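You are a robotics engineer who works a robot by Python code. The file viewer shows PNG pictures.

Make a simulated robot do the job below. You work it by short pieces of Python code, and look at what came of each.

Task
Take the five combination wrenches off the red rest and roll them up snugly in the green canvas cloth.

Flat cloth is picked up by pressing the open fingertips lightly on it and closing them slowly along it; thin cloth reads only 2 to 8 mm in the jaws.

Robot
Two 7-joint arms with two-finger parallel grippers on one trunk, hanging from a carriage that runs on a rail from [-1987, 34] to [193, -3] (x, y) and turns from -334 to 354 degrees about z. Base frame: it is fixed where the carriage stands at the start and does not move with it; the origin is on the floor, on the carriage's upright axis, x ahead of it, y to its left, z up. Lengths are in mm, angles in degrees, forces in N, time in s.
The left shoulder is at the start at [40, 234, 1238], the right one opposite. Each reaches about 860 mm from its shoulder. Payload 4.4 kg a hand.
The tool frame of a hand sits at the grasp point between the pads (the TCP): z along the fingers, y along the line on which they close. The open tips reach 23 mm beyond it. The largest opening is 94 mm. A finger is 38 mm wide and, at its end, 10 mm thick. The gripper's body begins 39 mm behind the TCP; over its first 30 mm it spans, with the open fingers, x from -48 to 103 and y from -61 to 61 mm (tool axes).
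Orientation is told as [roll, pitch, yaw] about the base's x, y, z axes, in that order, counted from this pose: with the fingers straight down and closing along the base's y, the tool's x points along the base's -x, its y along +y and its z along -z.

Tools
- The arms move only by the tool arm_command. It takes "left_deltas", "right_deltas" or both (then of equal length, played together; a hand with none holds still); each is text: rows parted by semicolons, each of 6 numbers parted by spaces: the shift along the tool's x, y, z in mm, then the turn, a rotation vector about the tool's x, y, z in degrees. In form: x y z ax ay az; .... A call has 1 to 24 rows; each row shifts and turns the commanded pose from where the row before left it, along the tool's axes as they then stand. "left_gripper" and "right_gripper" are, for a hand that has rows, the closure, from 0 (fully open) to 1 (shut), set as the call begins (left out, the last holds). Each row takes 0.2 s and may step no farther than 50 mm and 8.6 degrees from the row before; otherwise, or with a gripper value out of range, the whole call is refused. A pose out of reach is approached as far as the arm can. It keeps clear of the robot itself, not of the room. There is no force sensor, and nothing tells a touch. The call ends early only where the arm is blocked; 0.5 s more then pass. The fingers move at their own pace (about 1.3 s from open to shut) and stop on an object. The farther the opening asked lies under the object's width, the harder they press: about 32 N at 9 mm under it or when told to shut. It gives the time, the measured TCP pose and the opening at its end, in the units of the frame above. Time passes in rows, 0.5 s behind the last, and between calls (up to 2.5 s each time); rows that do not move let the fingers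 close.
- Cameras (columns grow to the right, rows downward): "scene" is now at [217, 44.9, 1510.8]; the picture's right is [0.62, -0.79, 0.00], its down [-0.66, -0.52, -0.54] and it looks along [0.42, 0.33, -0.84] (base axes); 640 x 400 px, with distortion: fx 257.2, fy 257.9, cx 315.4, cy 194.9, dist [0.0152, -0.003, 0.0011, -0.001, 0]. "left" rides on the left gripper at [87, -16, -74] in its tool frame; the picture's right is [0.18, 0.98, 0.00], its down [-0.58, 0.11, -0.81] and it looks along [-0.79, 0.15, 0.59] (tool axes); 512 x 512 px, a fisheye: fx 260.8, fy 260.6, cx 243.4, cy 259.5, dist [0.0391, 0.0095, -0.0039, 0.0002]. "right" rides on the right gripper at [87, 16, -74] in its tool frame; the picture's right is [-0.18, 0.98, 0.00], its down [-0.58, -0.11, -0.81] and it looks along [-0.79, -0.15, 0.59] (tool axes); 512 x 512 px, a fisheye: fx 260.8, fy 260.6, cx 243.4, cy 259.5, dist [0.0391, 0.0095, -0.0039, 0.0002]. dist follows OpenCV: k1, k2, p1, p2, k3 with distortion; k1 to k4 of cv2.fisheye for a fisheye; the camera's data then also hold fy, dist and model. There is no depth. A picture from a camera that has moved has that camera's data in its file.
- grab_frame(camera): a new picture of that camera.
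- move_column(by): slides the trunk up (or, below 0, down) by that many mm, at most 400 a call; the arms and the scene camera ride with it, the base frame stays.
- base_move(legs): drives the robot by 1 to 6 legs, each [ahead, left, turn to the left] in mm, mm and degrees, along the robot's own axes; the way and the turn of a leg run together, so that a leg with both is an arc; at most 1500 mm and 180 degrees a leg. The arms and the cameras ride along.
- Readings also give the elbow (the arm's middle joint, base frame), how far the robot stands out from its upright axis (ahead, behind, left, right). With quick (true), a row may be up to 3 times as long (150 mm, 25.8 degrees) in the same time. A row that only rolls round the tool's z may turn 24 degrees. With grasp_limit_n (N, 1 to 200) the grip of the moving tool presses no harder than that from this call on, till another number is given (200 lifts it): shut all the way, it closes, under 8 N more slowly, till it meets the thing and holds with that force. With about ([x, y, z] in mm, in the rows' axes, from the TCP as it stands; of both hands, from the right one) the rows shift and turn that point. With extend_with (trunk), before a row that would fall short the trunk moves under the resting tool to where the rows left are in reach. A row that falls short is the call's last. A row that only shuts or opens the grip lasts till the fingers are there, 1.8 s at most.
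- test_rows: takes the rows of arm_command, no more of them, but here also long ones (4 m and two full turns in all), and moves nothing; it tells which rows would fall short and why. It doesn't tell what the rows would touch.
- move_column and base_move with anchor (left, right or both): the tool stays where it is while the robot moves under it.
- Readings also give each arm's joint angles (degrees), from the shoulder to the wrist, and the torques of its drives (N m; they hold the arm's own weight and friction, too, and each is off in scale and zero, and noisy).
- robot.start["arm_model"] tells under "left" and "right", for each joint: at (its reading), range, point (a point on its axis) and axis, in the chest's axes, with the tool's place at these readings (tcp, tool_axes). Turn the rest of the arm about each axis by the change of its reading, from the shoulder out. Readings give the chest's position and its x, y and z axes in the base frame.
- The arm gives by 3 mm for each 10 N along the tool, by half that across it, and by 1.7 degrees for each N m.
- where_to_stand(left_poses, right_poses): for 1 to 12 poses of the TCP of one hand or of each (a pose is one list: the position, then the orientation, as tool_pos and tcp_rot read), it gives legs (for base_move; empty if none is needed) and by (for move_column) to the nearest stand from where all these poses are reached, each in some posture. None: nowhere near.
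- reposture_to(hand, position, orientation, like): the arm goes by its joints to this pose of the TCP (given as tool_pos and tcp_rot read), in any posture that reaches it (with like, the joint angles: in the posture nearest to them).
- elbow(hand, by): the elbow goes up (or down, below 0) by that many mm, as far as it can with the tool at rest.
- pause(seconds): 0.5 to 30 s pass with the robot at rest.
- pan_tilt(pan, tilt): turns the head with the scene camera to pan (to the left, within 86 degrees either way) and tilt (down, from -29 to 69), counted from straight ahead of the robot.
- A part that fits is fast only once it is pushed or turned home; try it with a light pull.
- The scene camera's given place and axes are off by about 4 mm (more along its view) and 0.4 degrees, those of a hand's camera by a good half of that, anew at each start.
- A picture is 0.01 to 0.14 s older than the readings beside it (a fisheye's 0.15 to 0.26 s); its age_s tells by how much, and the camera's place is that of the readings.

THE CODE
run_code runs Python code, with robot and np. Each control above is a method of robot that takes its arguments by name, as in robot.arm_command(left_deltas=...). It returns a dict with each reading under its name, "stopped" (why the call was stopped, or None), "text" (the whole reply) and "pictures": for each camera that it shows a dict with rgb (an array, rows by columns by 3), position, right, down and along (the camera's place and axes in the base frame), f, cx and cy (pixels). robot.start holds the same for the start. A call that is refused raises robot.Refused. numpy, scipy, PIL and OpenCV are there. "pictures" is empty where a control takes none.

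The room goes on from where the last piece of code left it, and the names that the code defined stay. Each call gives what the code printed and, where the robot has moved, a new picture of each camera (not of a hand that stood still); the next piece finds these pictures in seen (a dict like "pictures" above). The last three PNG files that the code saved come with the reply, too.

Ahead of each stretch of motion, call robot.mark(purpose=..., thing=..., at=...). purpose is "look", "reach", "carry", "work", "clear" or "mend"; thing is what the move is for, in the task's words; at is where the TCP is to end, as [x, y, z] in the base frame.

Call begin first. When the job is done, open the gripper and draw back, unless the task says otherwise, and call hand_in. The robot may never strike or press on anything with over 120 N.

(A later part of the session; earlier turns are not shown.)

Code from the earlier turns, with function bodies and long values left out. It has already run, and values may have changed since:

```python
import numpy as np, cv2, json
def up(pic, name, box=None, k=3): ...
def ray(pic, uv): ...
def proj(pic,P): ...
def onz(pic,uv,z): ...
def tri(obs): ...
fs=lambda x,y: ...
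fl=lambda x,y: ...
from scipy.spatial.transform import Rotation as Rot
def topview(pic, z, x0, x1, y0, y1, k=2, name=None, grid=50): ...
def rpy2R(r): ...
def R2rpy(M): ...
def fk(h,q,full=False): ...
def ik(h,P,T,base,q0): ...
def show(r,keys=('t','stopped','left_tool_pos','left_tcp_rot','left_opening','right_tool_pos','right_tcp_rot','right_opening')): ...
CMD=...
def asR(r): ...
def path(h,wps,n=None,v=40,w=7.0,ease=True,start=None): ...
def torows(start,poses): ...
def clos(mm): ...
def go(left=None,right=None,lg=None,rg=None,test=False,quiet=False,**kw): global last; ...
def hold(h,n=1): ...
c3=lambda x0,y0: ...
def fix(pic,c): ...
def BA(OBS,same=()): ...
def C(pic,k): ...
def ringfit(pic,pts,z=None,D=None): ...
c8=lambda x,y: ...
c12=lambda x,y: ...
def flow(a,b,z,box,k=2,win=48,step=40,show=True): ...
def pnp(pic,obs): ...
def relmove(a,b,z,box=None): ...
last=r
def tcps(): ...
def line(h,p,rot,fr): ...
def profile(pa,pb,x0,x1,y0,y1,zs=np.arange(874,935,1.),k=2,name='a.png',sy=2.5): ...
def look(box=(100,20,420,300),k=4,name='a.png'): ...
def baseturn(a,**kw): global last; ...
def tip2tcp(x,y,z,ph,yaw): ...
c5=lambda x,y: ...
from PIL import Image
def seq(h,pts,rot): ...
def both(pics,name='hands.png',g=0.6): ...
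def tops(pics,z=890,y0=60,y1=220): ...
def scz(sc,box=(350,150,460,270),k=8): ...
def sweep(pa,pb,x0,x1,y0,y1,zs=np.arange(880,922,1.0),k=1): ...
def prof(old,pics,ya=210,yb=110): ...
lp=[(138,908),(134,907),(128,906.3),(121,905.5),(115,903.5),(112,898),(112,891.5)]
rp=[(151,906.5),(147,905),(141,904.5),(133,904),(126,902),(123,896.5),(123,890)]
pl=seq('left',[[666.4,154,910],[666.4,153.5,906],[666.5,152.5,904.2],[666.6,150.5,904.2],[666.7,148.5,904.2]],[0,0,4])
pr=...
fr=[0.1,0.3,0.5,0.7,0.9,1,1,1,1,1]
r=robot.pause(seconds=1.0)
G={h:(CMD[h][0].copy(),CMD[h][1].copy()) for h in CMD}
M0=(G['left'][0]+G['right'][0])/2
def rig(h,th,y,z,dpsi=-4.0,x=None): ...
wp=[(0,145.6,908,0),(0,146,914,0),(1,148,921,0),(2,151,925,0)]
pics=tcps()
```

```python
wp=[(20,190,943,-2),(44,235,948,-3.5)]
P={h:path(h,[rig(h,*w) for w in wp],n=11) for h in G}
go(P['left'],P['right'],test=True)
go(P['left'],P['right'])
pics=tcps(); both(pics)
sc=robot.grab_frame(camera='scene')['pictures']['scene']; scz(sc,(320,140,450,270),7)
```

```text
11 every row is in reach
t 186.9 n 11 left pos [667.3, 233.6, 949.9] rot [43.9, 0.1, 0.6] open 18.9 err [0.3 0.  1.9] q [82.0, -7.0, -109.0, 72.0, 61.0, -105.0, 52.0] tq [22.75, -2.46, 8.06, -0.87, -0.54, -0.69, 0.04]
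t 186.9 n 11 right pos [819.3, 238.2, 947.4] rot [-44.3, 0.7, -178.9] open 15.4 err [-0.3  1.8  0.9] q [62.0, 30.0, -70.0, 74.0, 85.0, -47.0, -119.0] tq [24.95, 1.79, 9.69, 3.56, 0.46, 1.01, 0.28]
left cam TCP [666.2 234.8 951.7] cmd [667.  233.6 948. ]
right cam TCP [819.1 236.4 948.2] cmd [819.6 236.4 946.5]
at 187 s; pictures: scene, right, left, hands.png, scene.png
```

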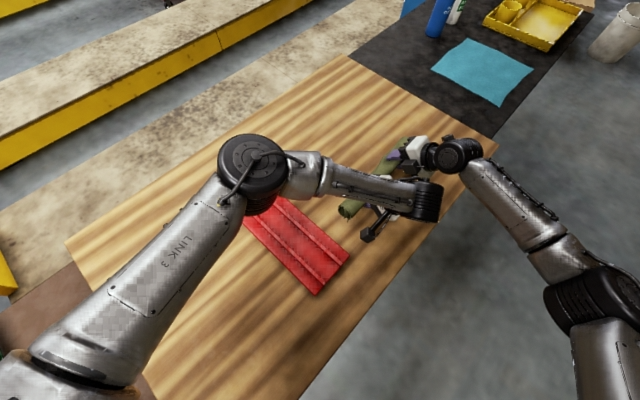

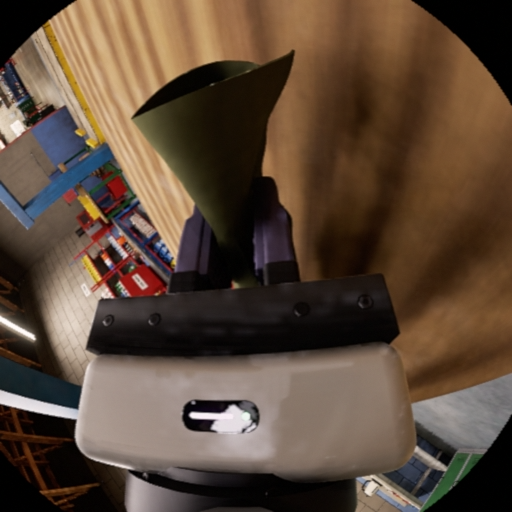

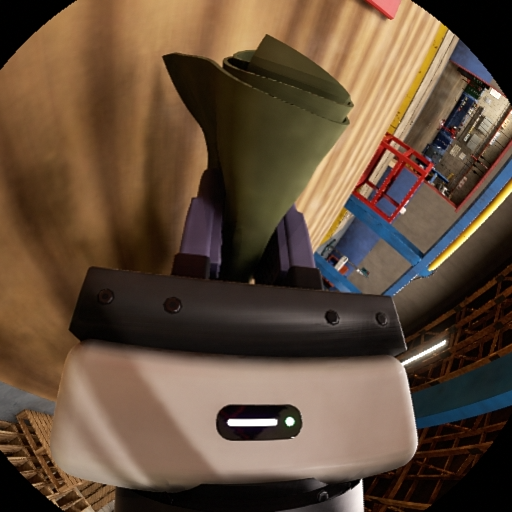

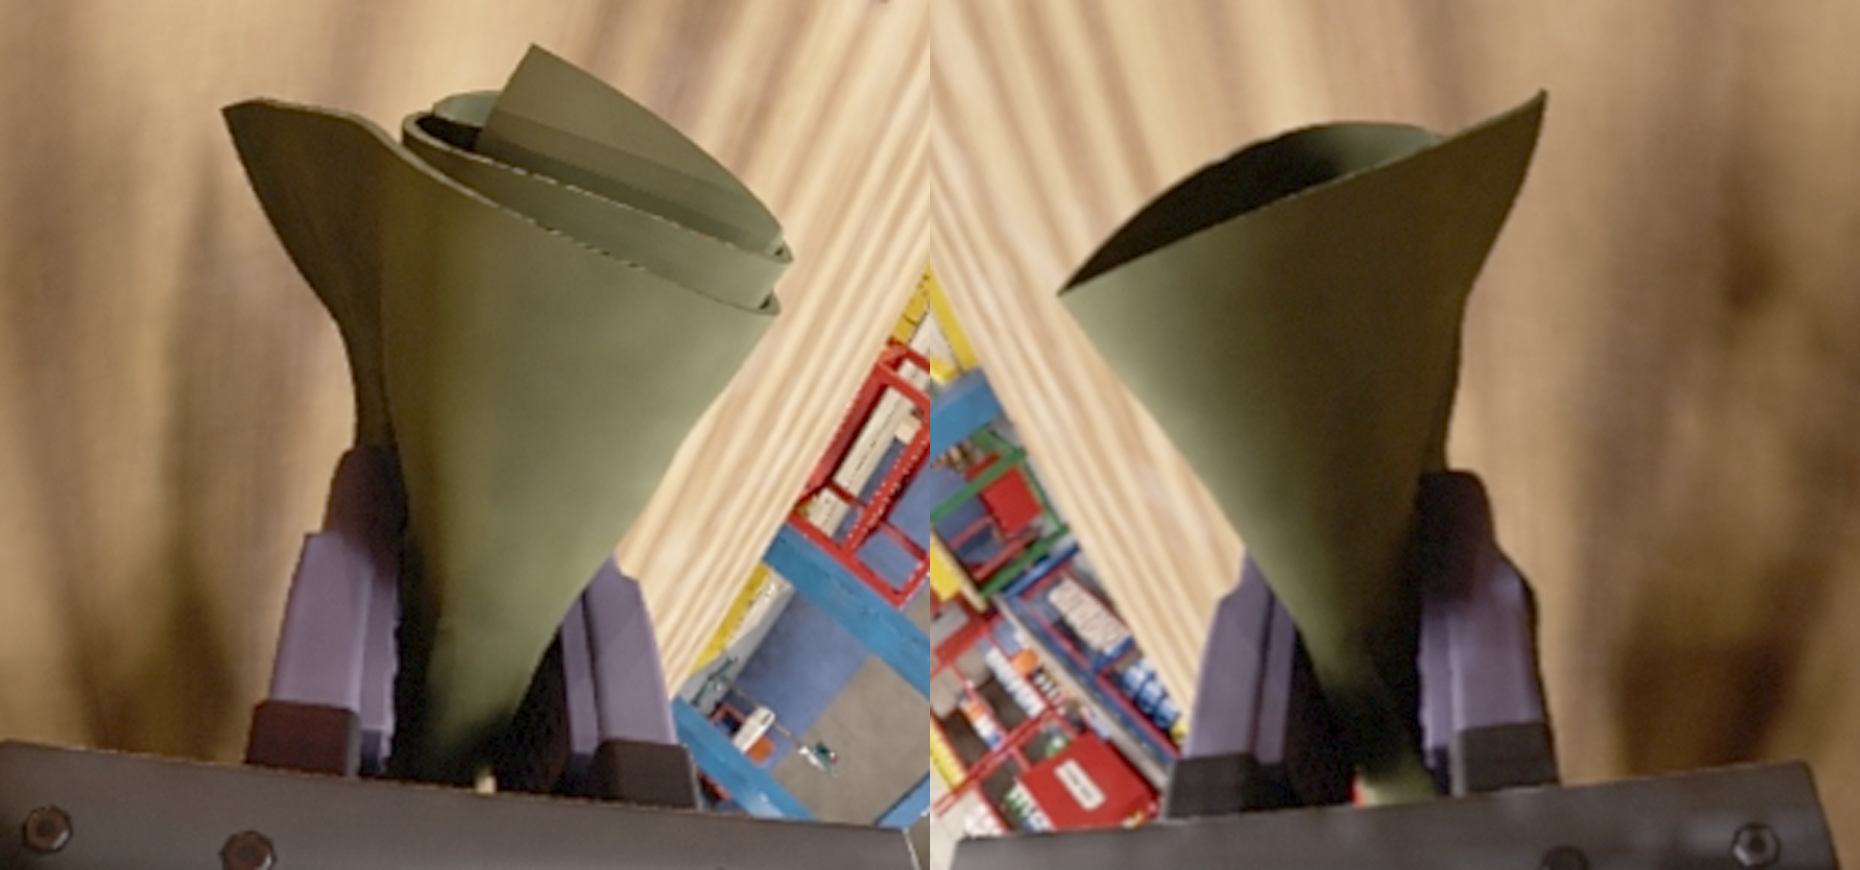

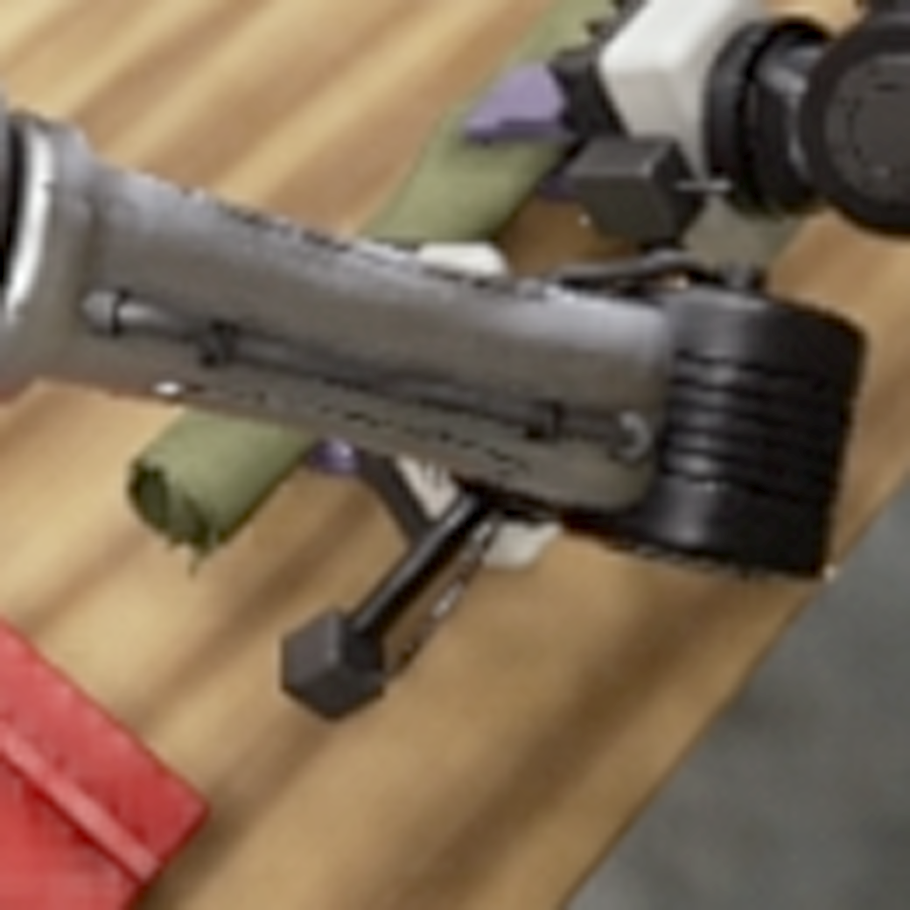

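```python
S=C(sc,'S')
k=14; box=(365,130,425,185)
im=cv2.resize(sc['rgb'][box[1]:box[3],box[0]:box[2]],None,fx=k,fy=k,interpolation=cv2.INTER_CUBIC)
im=(255*(im/255.)**0.7).astype(np.uint8)
p=np.array(last['right_tool_pos']); Rm=CMD['right'][1]; tz=Rm[:,2]; u=-Rm[:,1]
for dx in (-70,-40,-19,19):
    for d in (0,10,20,30):
        q=p+np.array([dx,0,0])+(23+d)*tz+(8 if abs(dx)<20 else 4)*u
        uv=(proj(S,q)+0.5-np.array(box[:2]))*k
        cv2.circle(im,(int(uv[0]),int(uv[1])),3,(255,0,0) if d==0 else (0,255,255),-1)
Image.fromarray(im).save('scene.png'); print(u,tz)
```

```text
[-0.02176925  0.71904398  0.69462354] [-0.01091056  0.69457595 -0.71933665]
at 187 s; pictures: scene.png
```

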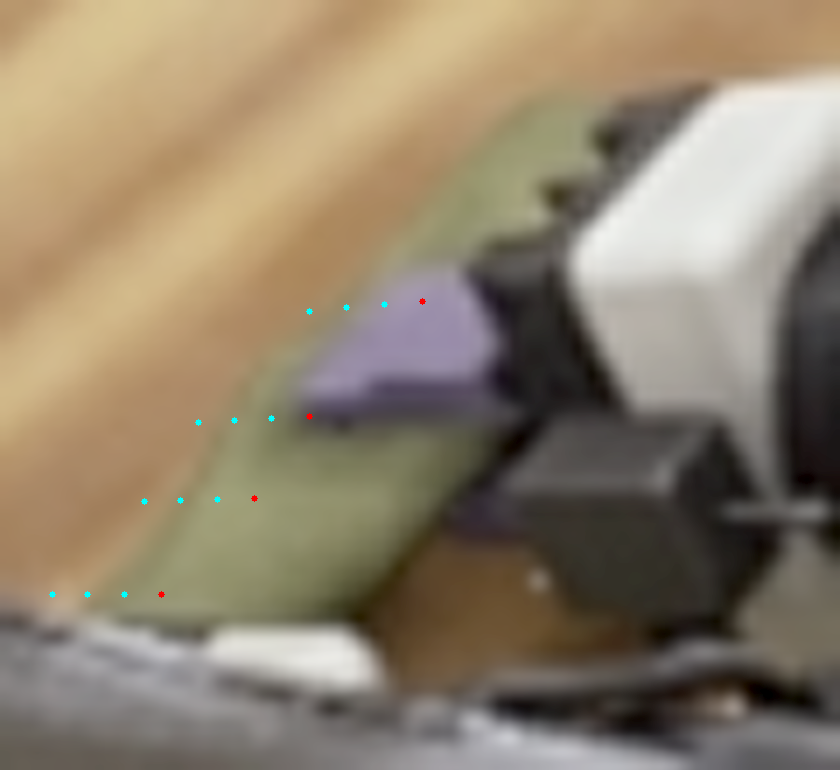

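```python
robot.mark(purpose='carry',thing='rolled green canvas cloth',at=[667,184,915])
wp=[(44,220,937,-3.5),(44,199,922,-3.5),(43,185,915.3,-3.5)]
P={h:path(h,[rig(h,*w) for w in wp],n=9) for h in G}
go(P['left'],P['right'],test=True)
go(P['left'],P['right'])
pics=tcps(); both(pics)
sc=robot.grab_frame(camera='scene')['pictures']['scene']; scz(sc,(330,140,460,270),7)
```

```text
9 every row is in reach
t 189.8 n 9 left pos [669.4, 184.0, 916.7] rot [43.5, 0.2, 0.4] open 19.6 err [2.4 0.4 1.3] q [77.0, -14.0, -110.0, 66.0, 60.0, -105.0, 54.0] tq [20.36, -3.79, 6.96, -0.02, -0.34, -0.22, 0.06]
t 189.8 n 9 right pos [822.0, 191.5, 918.0] rot [-44.0, 0.6, -179.0] open 14.9 err [2.4 5.1 4.2] q [58.0, 36.0, -71.0, 78.0, 87.0, -44.0, -122.0] tq [18.5, 4.77, 6.64, 2.23, 0.18, -0.1, 0.26]
left cam TCP [667.2 183.2 916.3] cmd [667.  183.6 915.4]
right cam TCP [820.2 188.9 917. ] cmd [819.6 186.4 913.8]
at 191 s; pictures: scene, right, left, hands.png, scene.png
```

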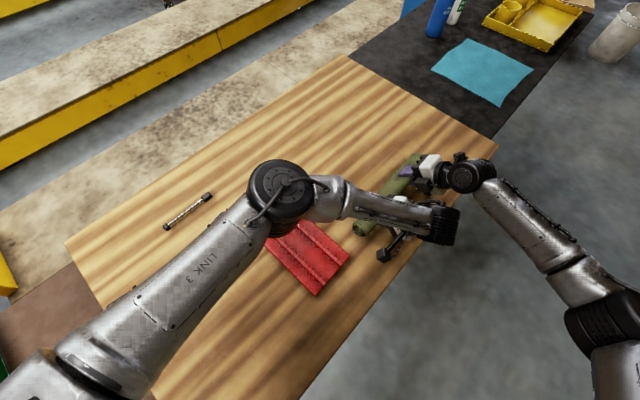

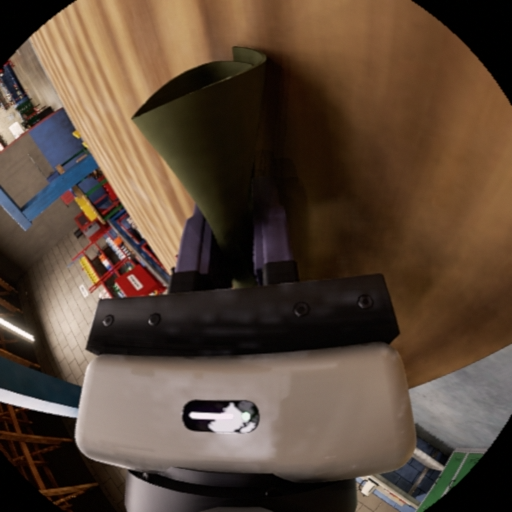

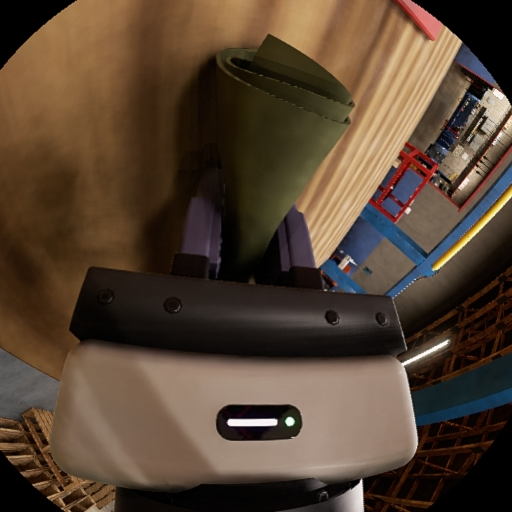

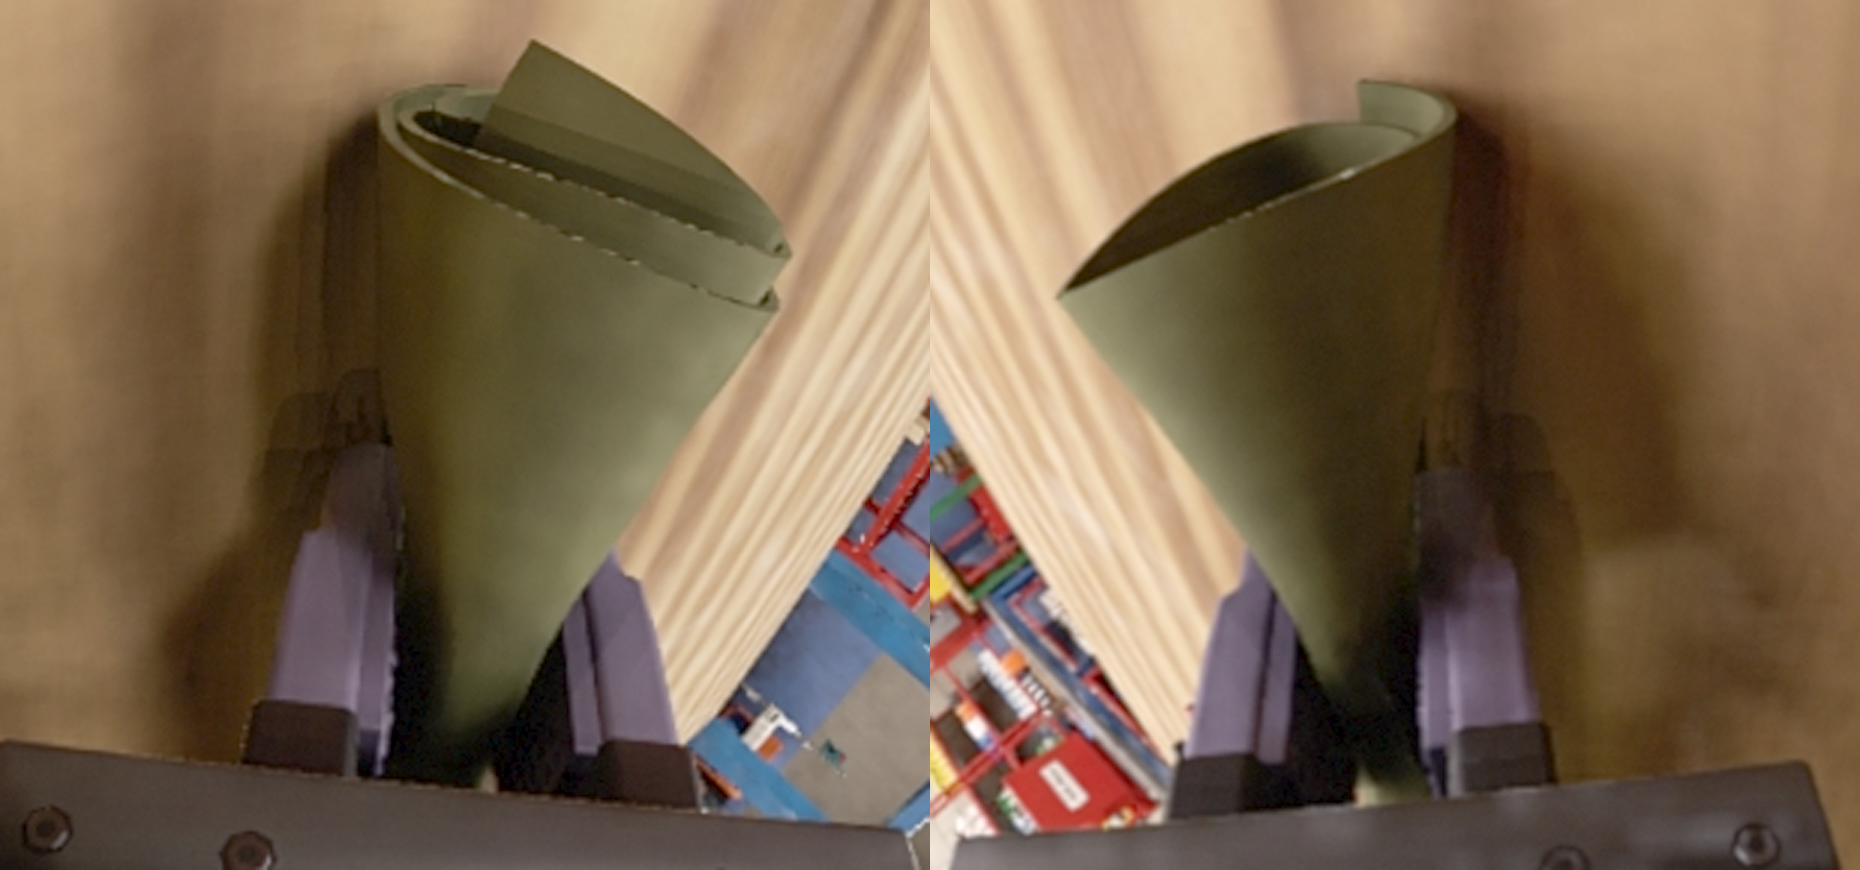

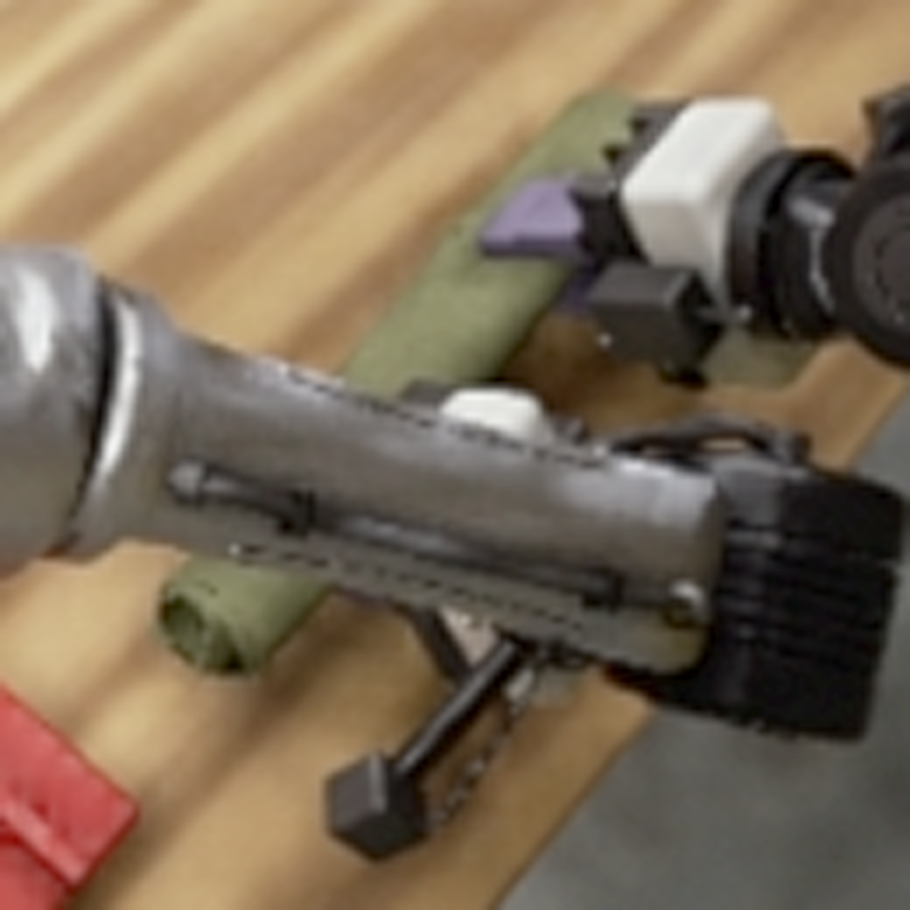

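```python
robot.mark(purpose='clear',thing='rolled green canvas cloth',at=[667,181,919])
wp=[(43,185,915.6,-3.5),(42,185,916.2,-3.5),(39,184.5,917.6,-3.5),(36,184,918.6,-3.5),(34,183,918.8,-3.5)]
go([rig('left',*w) for w in wp],[rig('right',*w) for w in wp],lg=clos(44),rg=clos(44),grasp_limit_n=200)
pics=tcps(); both(pics)
sc=robot.grab_frame(camera='scene')['pictures']['scene']; scz(sc,(330,140,460,270),7)
```

```text
t 193.7 n 5 left pos [666.3, 179.6, 918.7] rot [34.1, 0.3, 0.5] open 44.3 err [-0.7 -2.1 -0.2] q [77.0, -10.0, -105.0, 69.0, 62.0, -101.0, 53.0] tq [20.59, -3.16, 7.35, -0.35, -0.42, -0.66, 0.18]
t 193.7 n 5 right pos [817.8, 186.5, 919.5] rot [-34.2, 0.4, -178.8] open 43.9 err [-1.8  2.2  2.2] q [63.0, 35.0, -75.0, 77.0, 82.0, -52.0, -116.0] tq [23.69, 3.55, 9.19, 2.3, 0.26, 0.51, 0.05]
left cam TCP [665.7 178.7 919.6] cmd [667.  181.7 918.9]
right cam TCP [818.  186.6 917.7] cmd [819.6 184.3 917.3]
at 194 s; pictures: scene, right, left, hands.png, scene.png
```

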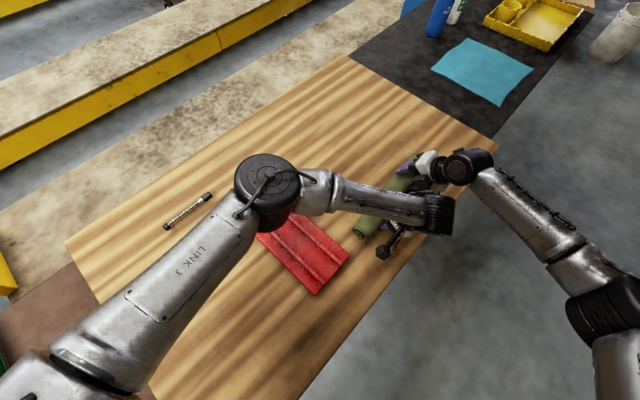

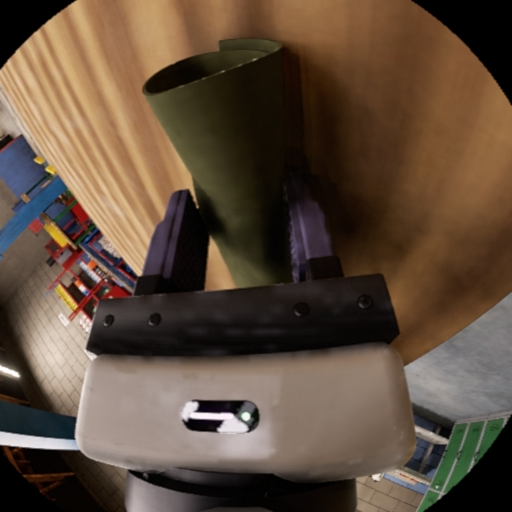

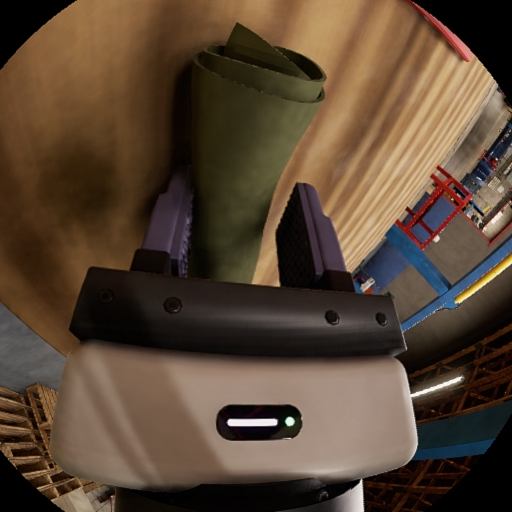

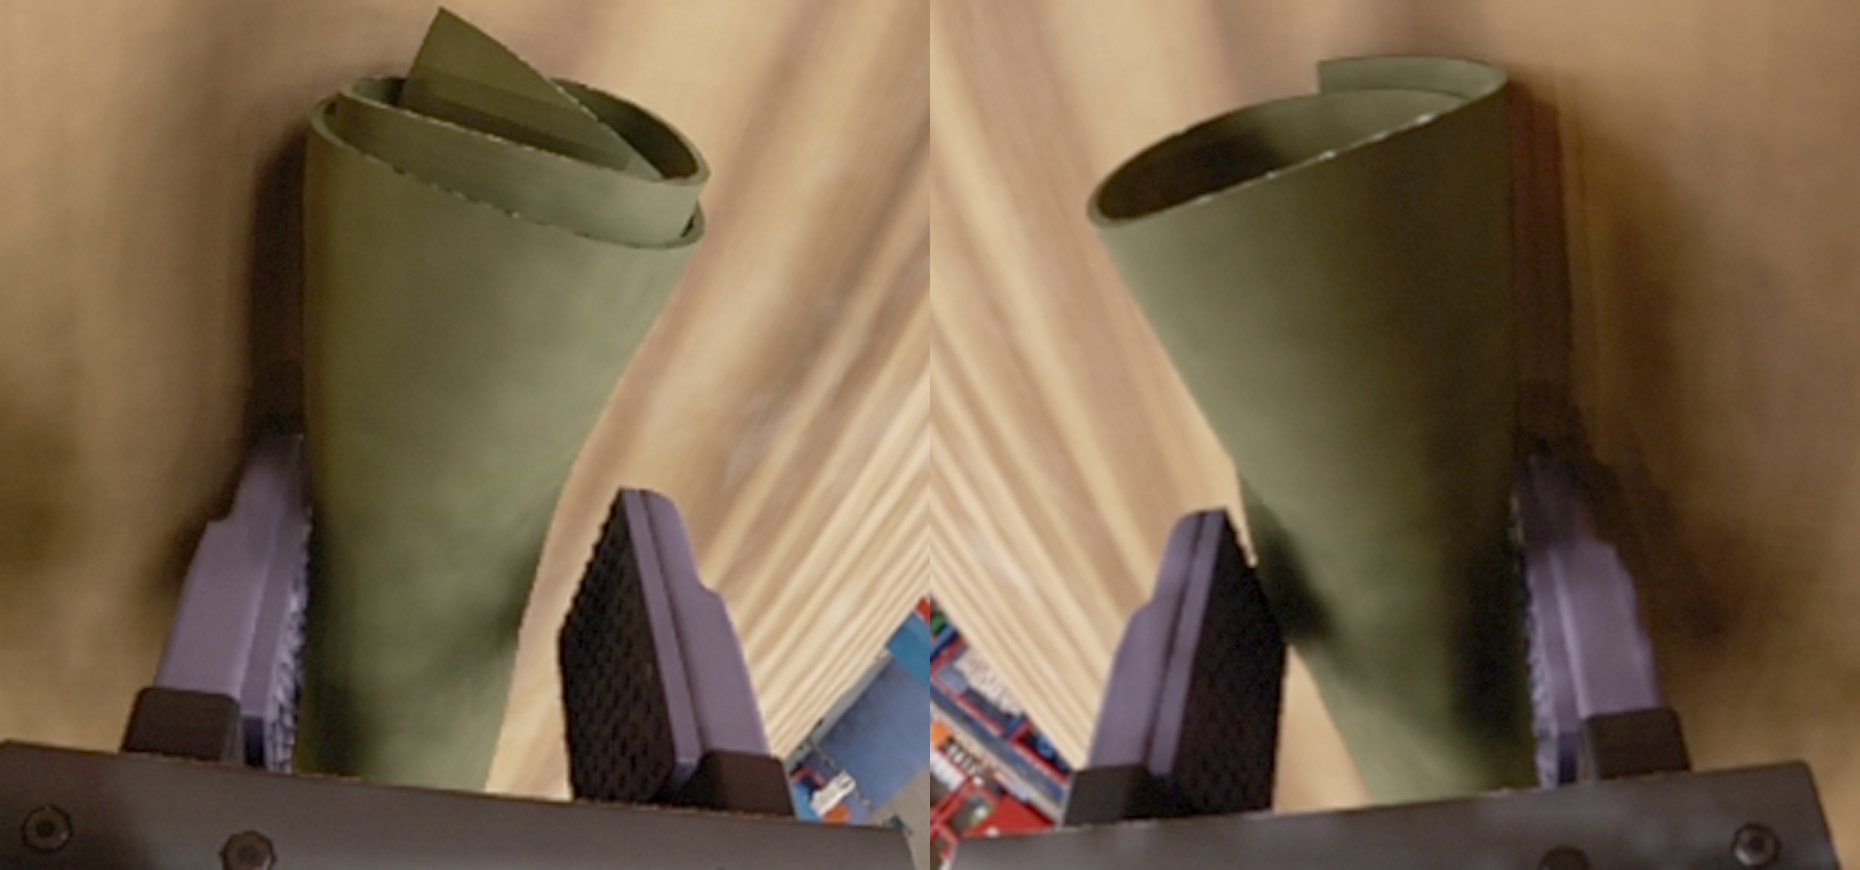

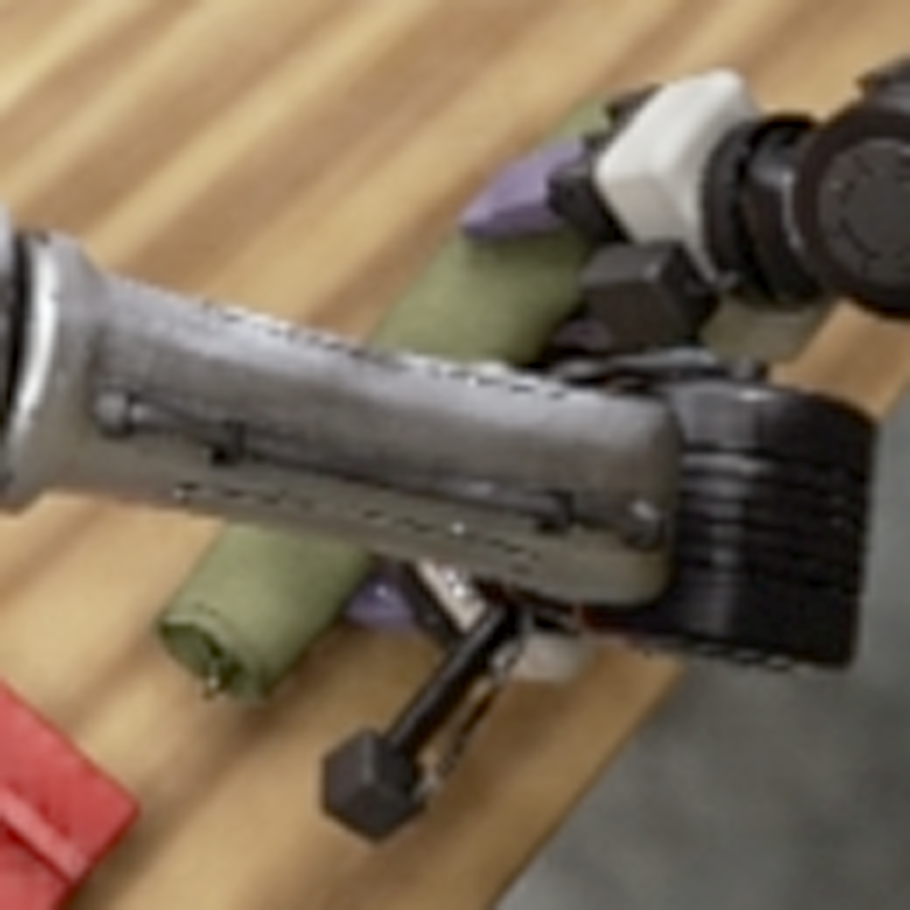

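```python
robot.mark(purpose='clear',thing='rolled green canvas cloth',at=[667,177,925])
wp=[(32,183,920,-3.5),(27,182.5,921.5,-3.5),(20,181.5,922,-3.5),(13,180.5,922,-3.5),(6,179.5,923,-3.5),(1,178.5,925,-3.5)]
go([rig('left',*w) for w in wp],[rig('right',*w) for w in wp],lg=0.0,rg=0.0)
pics=tcps(); both(pics); tops(pics,892,90,260)
sc=robot.grab_frame(camera='scene')['pictures']['scene']; scz(sc,(330,140,460,270),7)
```

```text
t 195.5 n 6 left pos [667.8, 176.2, 925.2] rot [0.8, 0.0, 0.4] open 93.8 err [ 0.8 -1.4  0.2] q [72.0, 2.0, -91.0, 76.0, 72.0, -85.0, 46.0] tq [21.71, -3.19, 8.08, 1.0, -0.18, -0.29, 0.2]
t 195.5 n 6 right pos [818.1, 180.9, 923.8] rot [-1.1, 0.1, -178.7] open 94.0 err [-1.5  1.5  0.2] q [73.0, 24.0, -86.0, 66.0, 77.0, -80.0, -108.0] tq [24.81, 2.35, 9.36, 2.03, -0.01, 0.24, 0.14]
left cam TCP [667.4 177.4 925.6] cmd [667.  177.6 925. ]
right cam TCP [818.5 180.4 924.5] cmd [819.6 179.4 923.6]
at 196 s; pictures: scene, right, left, hands.png, top.png, scene.png
```

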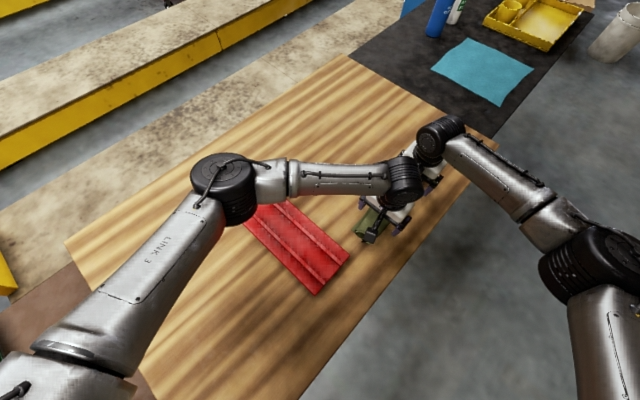

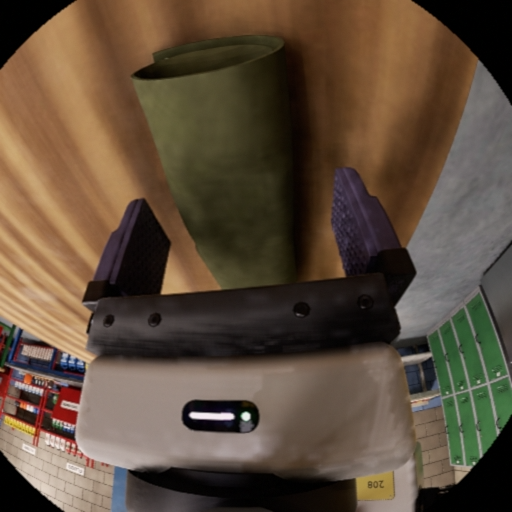

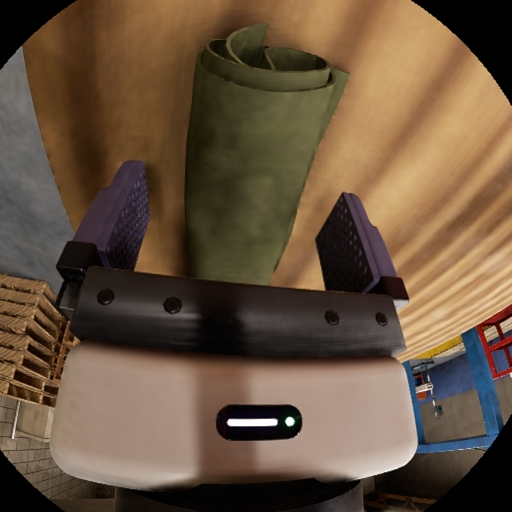

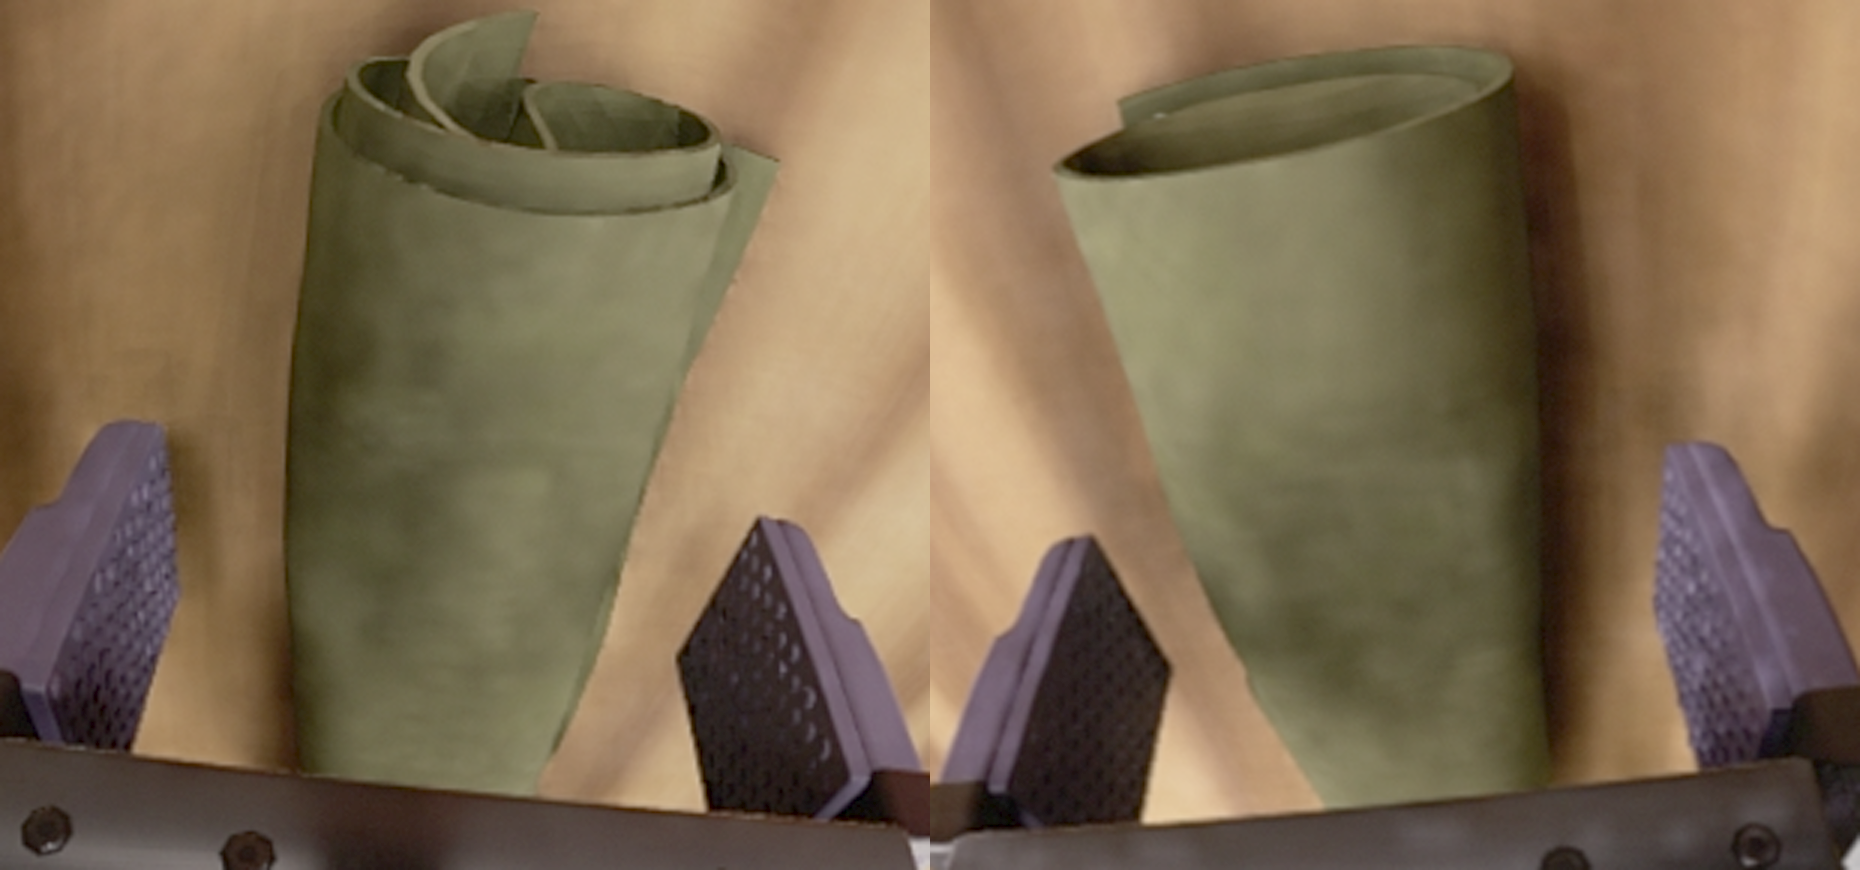

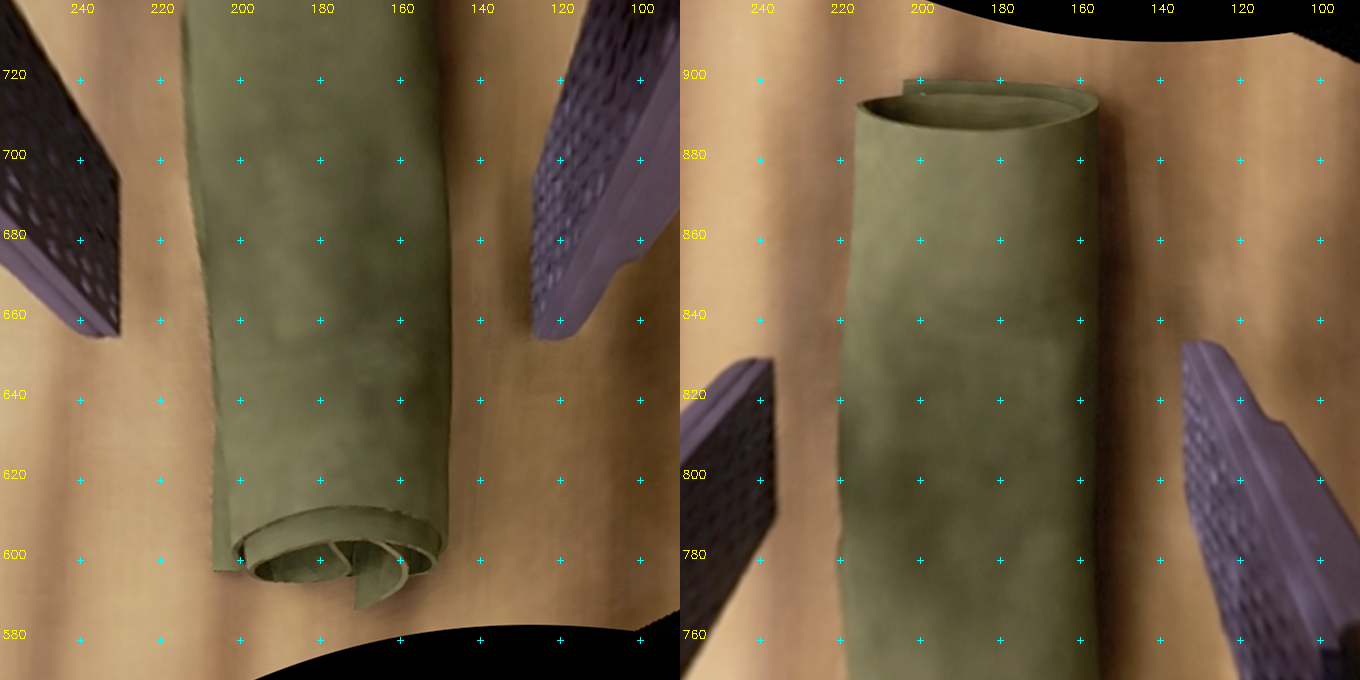

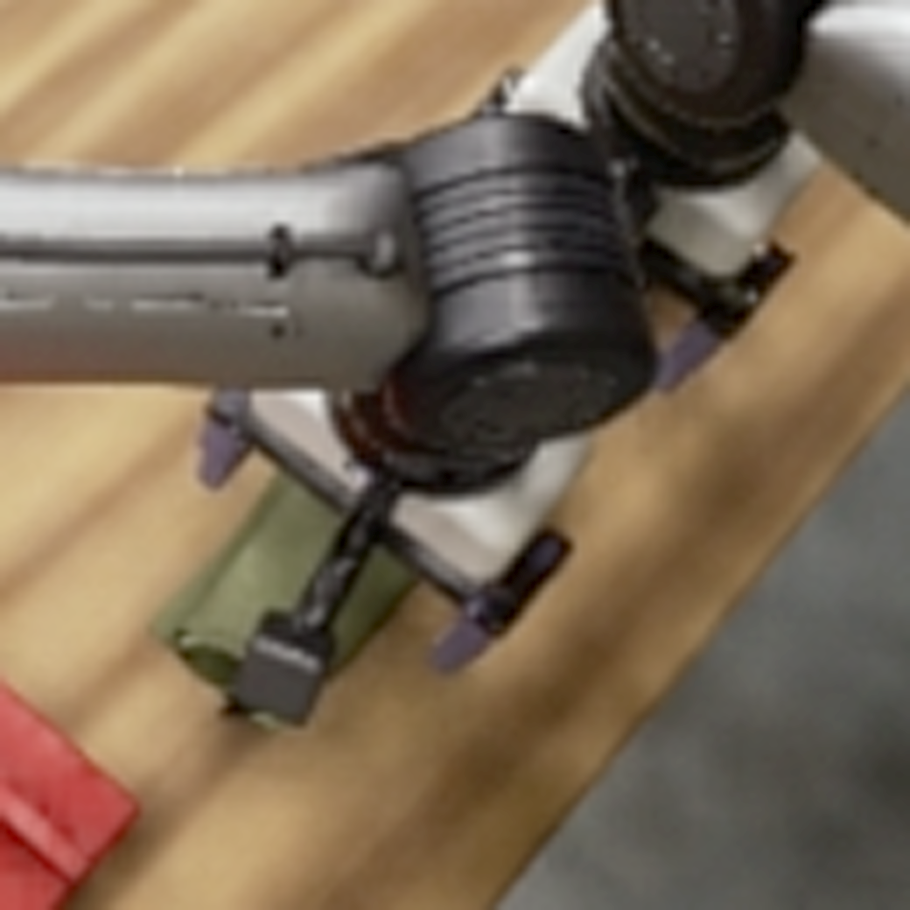

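```python
robot.mark(purpose='clear',thing='rolled green canvas cloth',at=[630,320,1060])
RL=CMD['left'][1]; RR=CMD['right'][1]
pl=path('left',[([667,179,975],RL),([655,230,1035],RL),([630,320,1060],RL)],n=9)
pr=path('right',[([819,179,975],RR),([812,120,1035],RR),([790,10,1060],RR)],n=9)
go(pl,pr,test=True)
go(pl,pr)
pics=tcps()
sc=robot.grab_frame(camera='scene')['pictures']['scene']; scz(sc,(320,130,460,270),7)
S=C(sc,'S')
im=topview(S,890,240,960,30,620,1.5,grid=50)
Image.fromarray((255*(im/255.)**0.8).astype(np.uint8)).save('top2.png')
L=C(pics['left'],'L'); Rr=C(pics['right'],'R')
a=topview(L,893,560,930,110,260,2.6,grid=20); b=topview(Rr,893,560,930,110,260,2.6,grid=20); c=topview(S,893,560,930,110,260,2.6,grid=20)
Image.fromarray((255*(np.concatenate([a,b,c],1)/255.)**0.7).astype(np.uint8)).save('top.png')
```

```text
9 every row is in reach
t 197.8 n 9 left pos [629.9, 318.7, 1058.1] rot [0.8, -0.1, 0.3] open 93.8 err [-0.1 -1.3 -1.9] q [83.0, 21.0, -83.0, 90.0, 82.0, -95.0, 38.0] tq [22.32, -0.42, 8.75, 0.23, -0.13, -0.25, 0.13]
t 197.8 n 9 right pos [787.8, 10.3, 1059.0] rot [-1.4, 0.2, -178.8] open 94.0 err [-2.2  0.3 -1. ] q [81.0, 54.0, -81.0, 102.0, 86.0, -91.0, -103.0] tq [19.36, 1.75, 10.06, 0.58, 0.2, 0.09, 0.21]
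left cam TCP [ 629.8  318.  1057.6] cmd [ 630.  320. 1060.]
right cam TCP [ 787.9   10.3 1058.8] cmd [ 790.   10. 1060.]
at 198 s; pictures: scene, right, left, scene.png, top2.png, top.png
```

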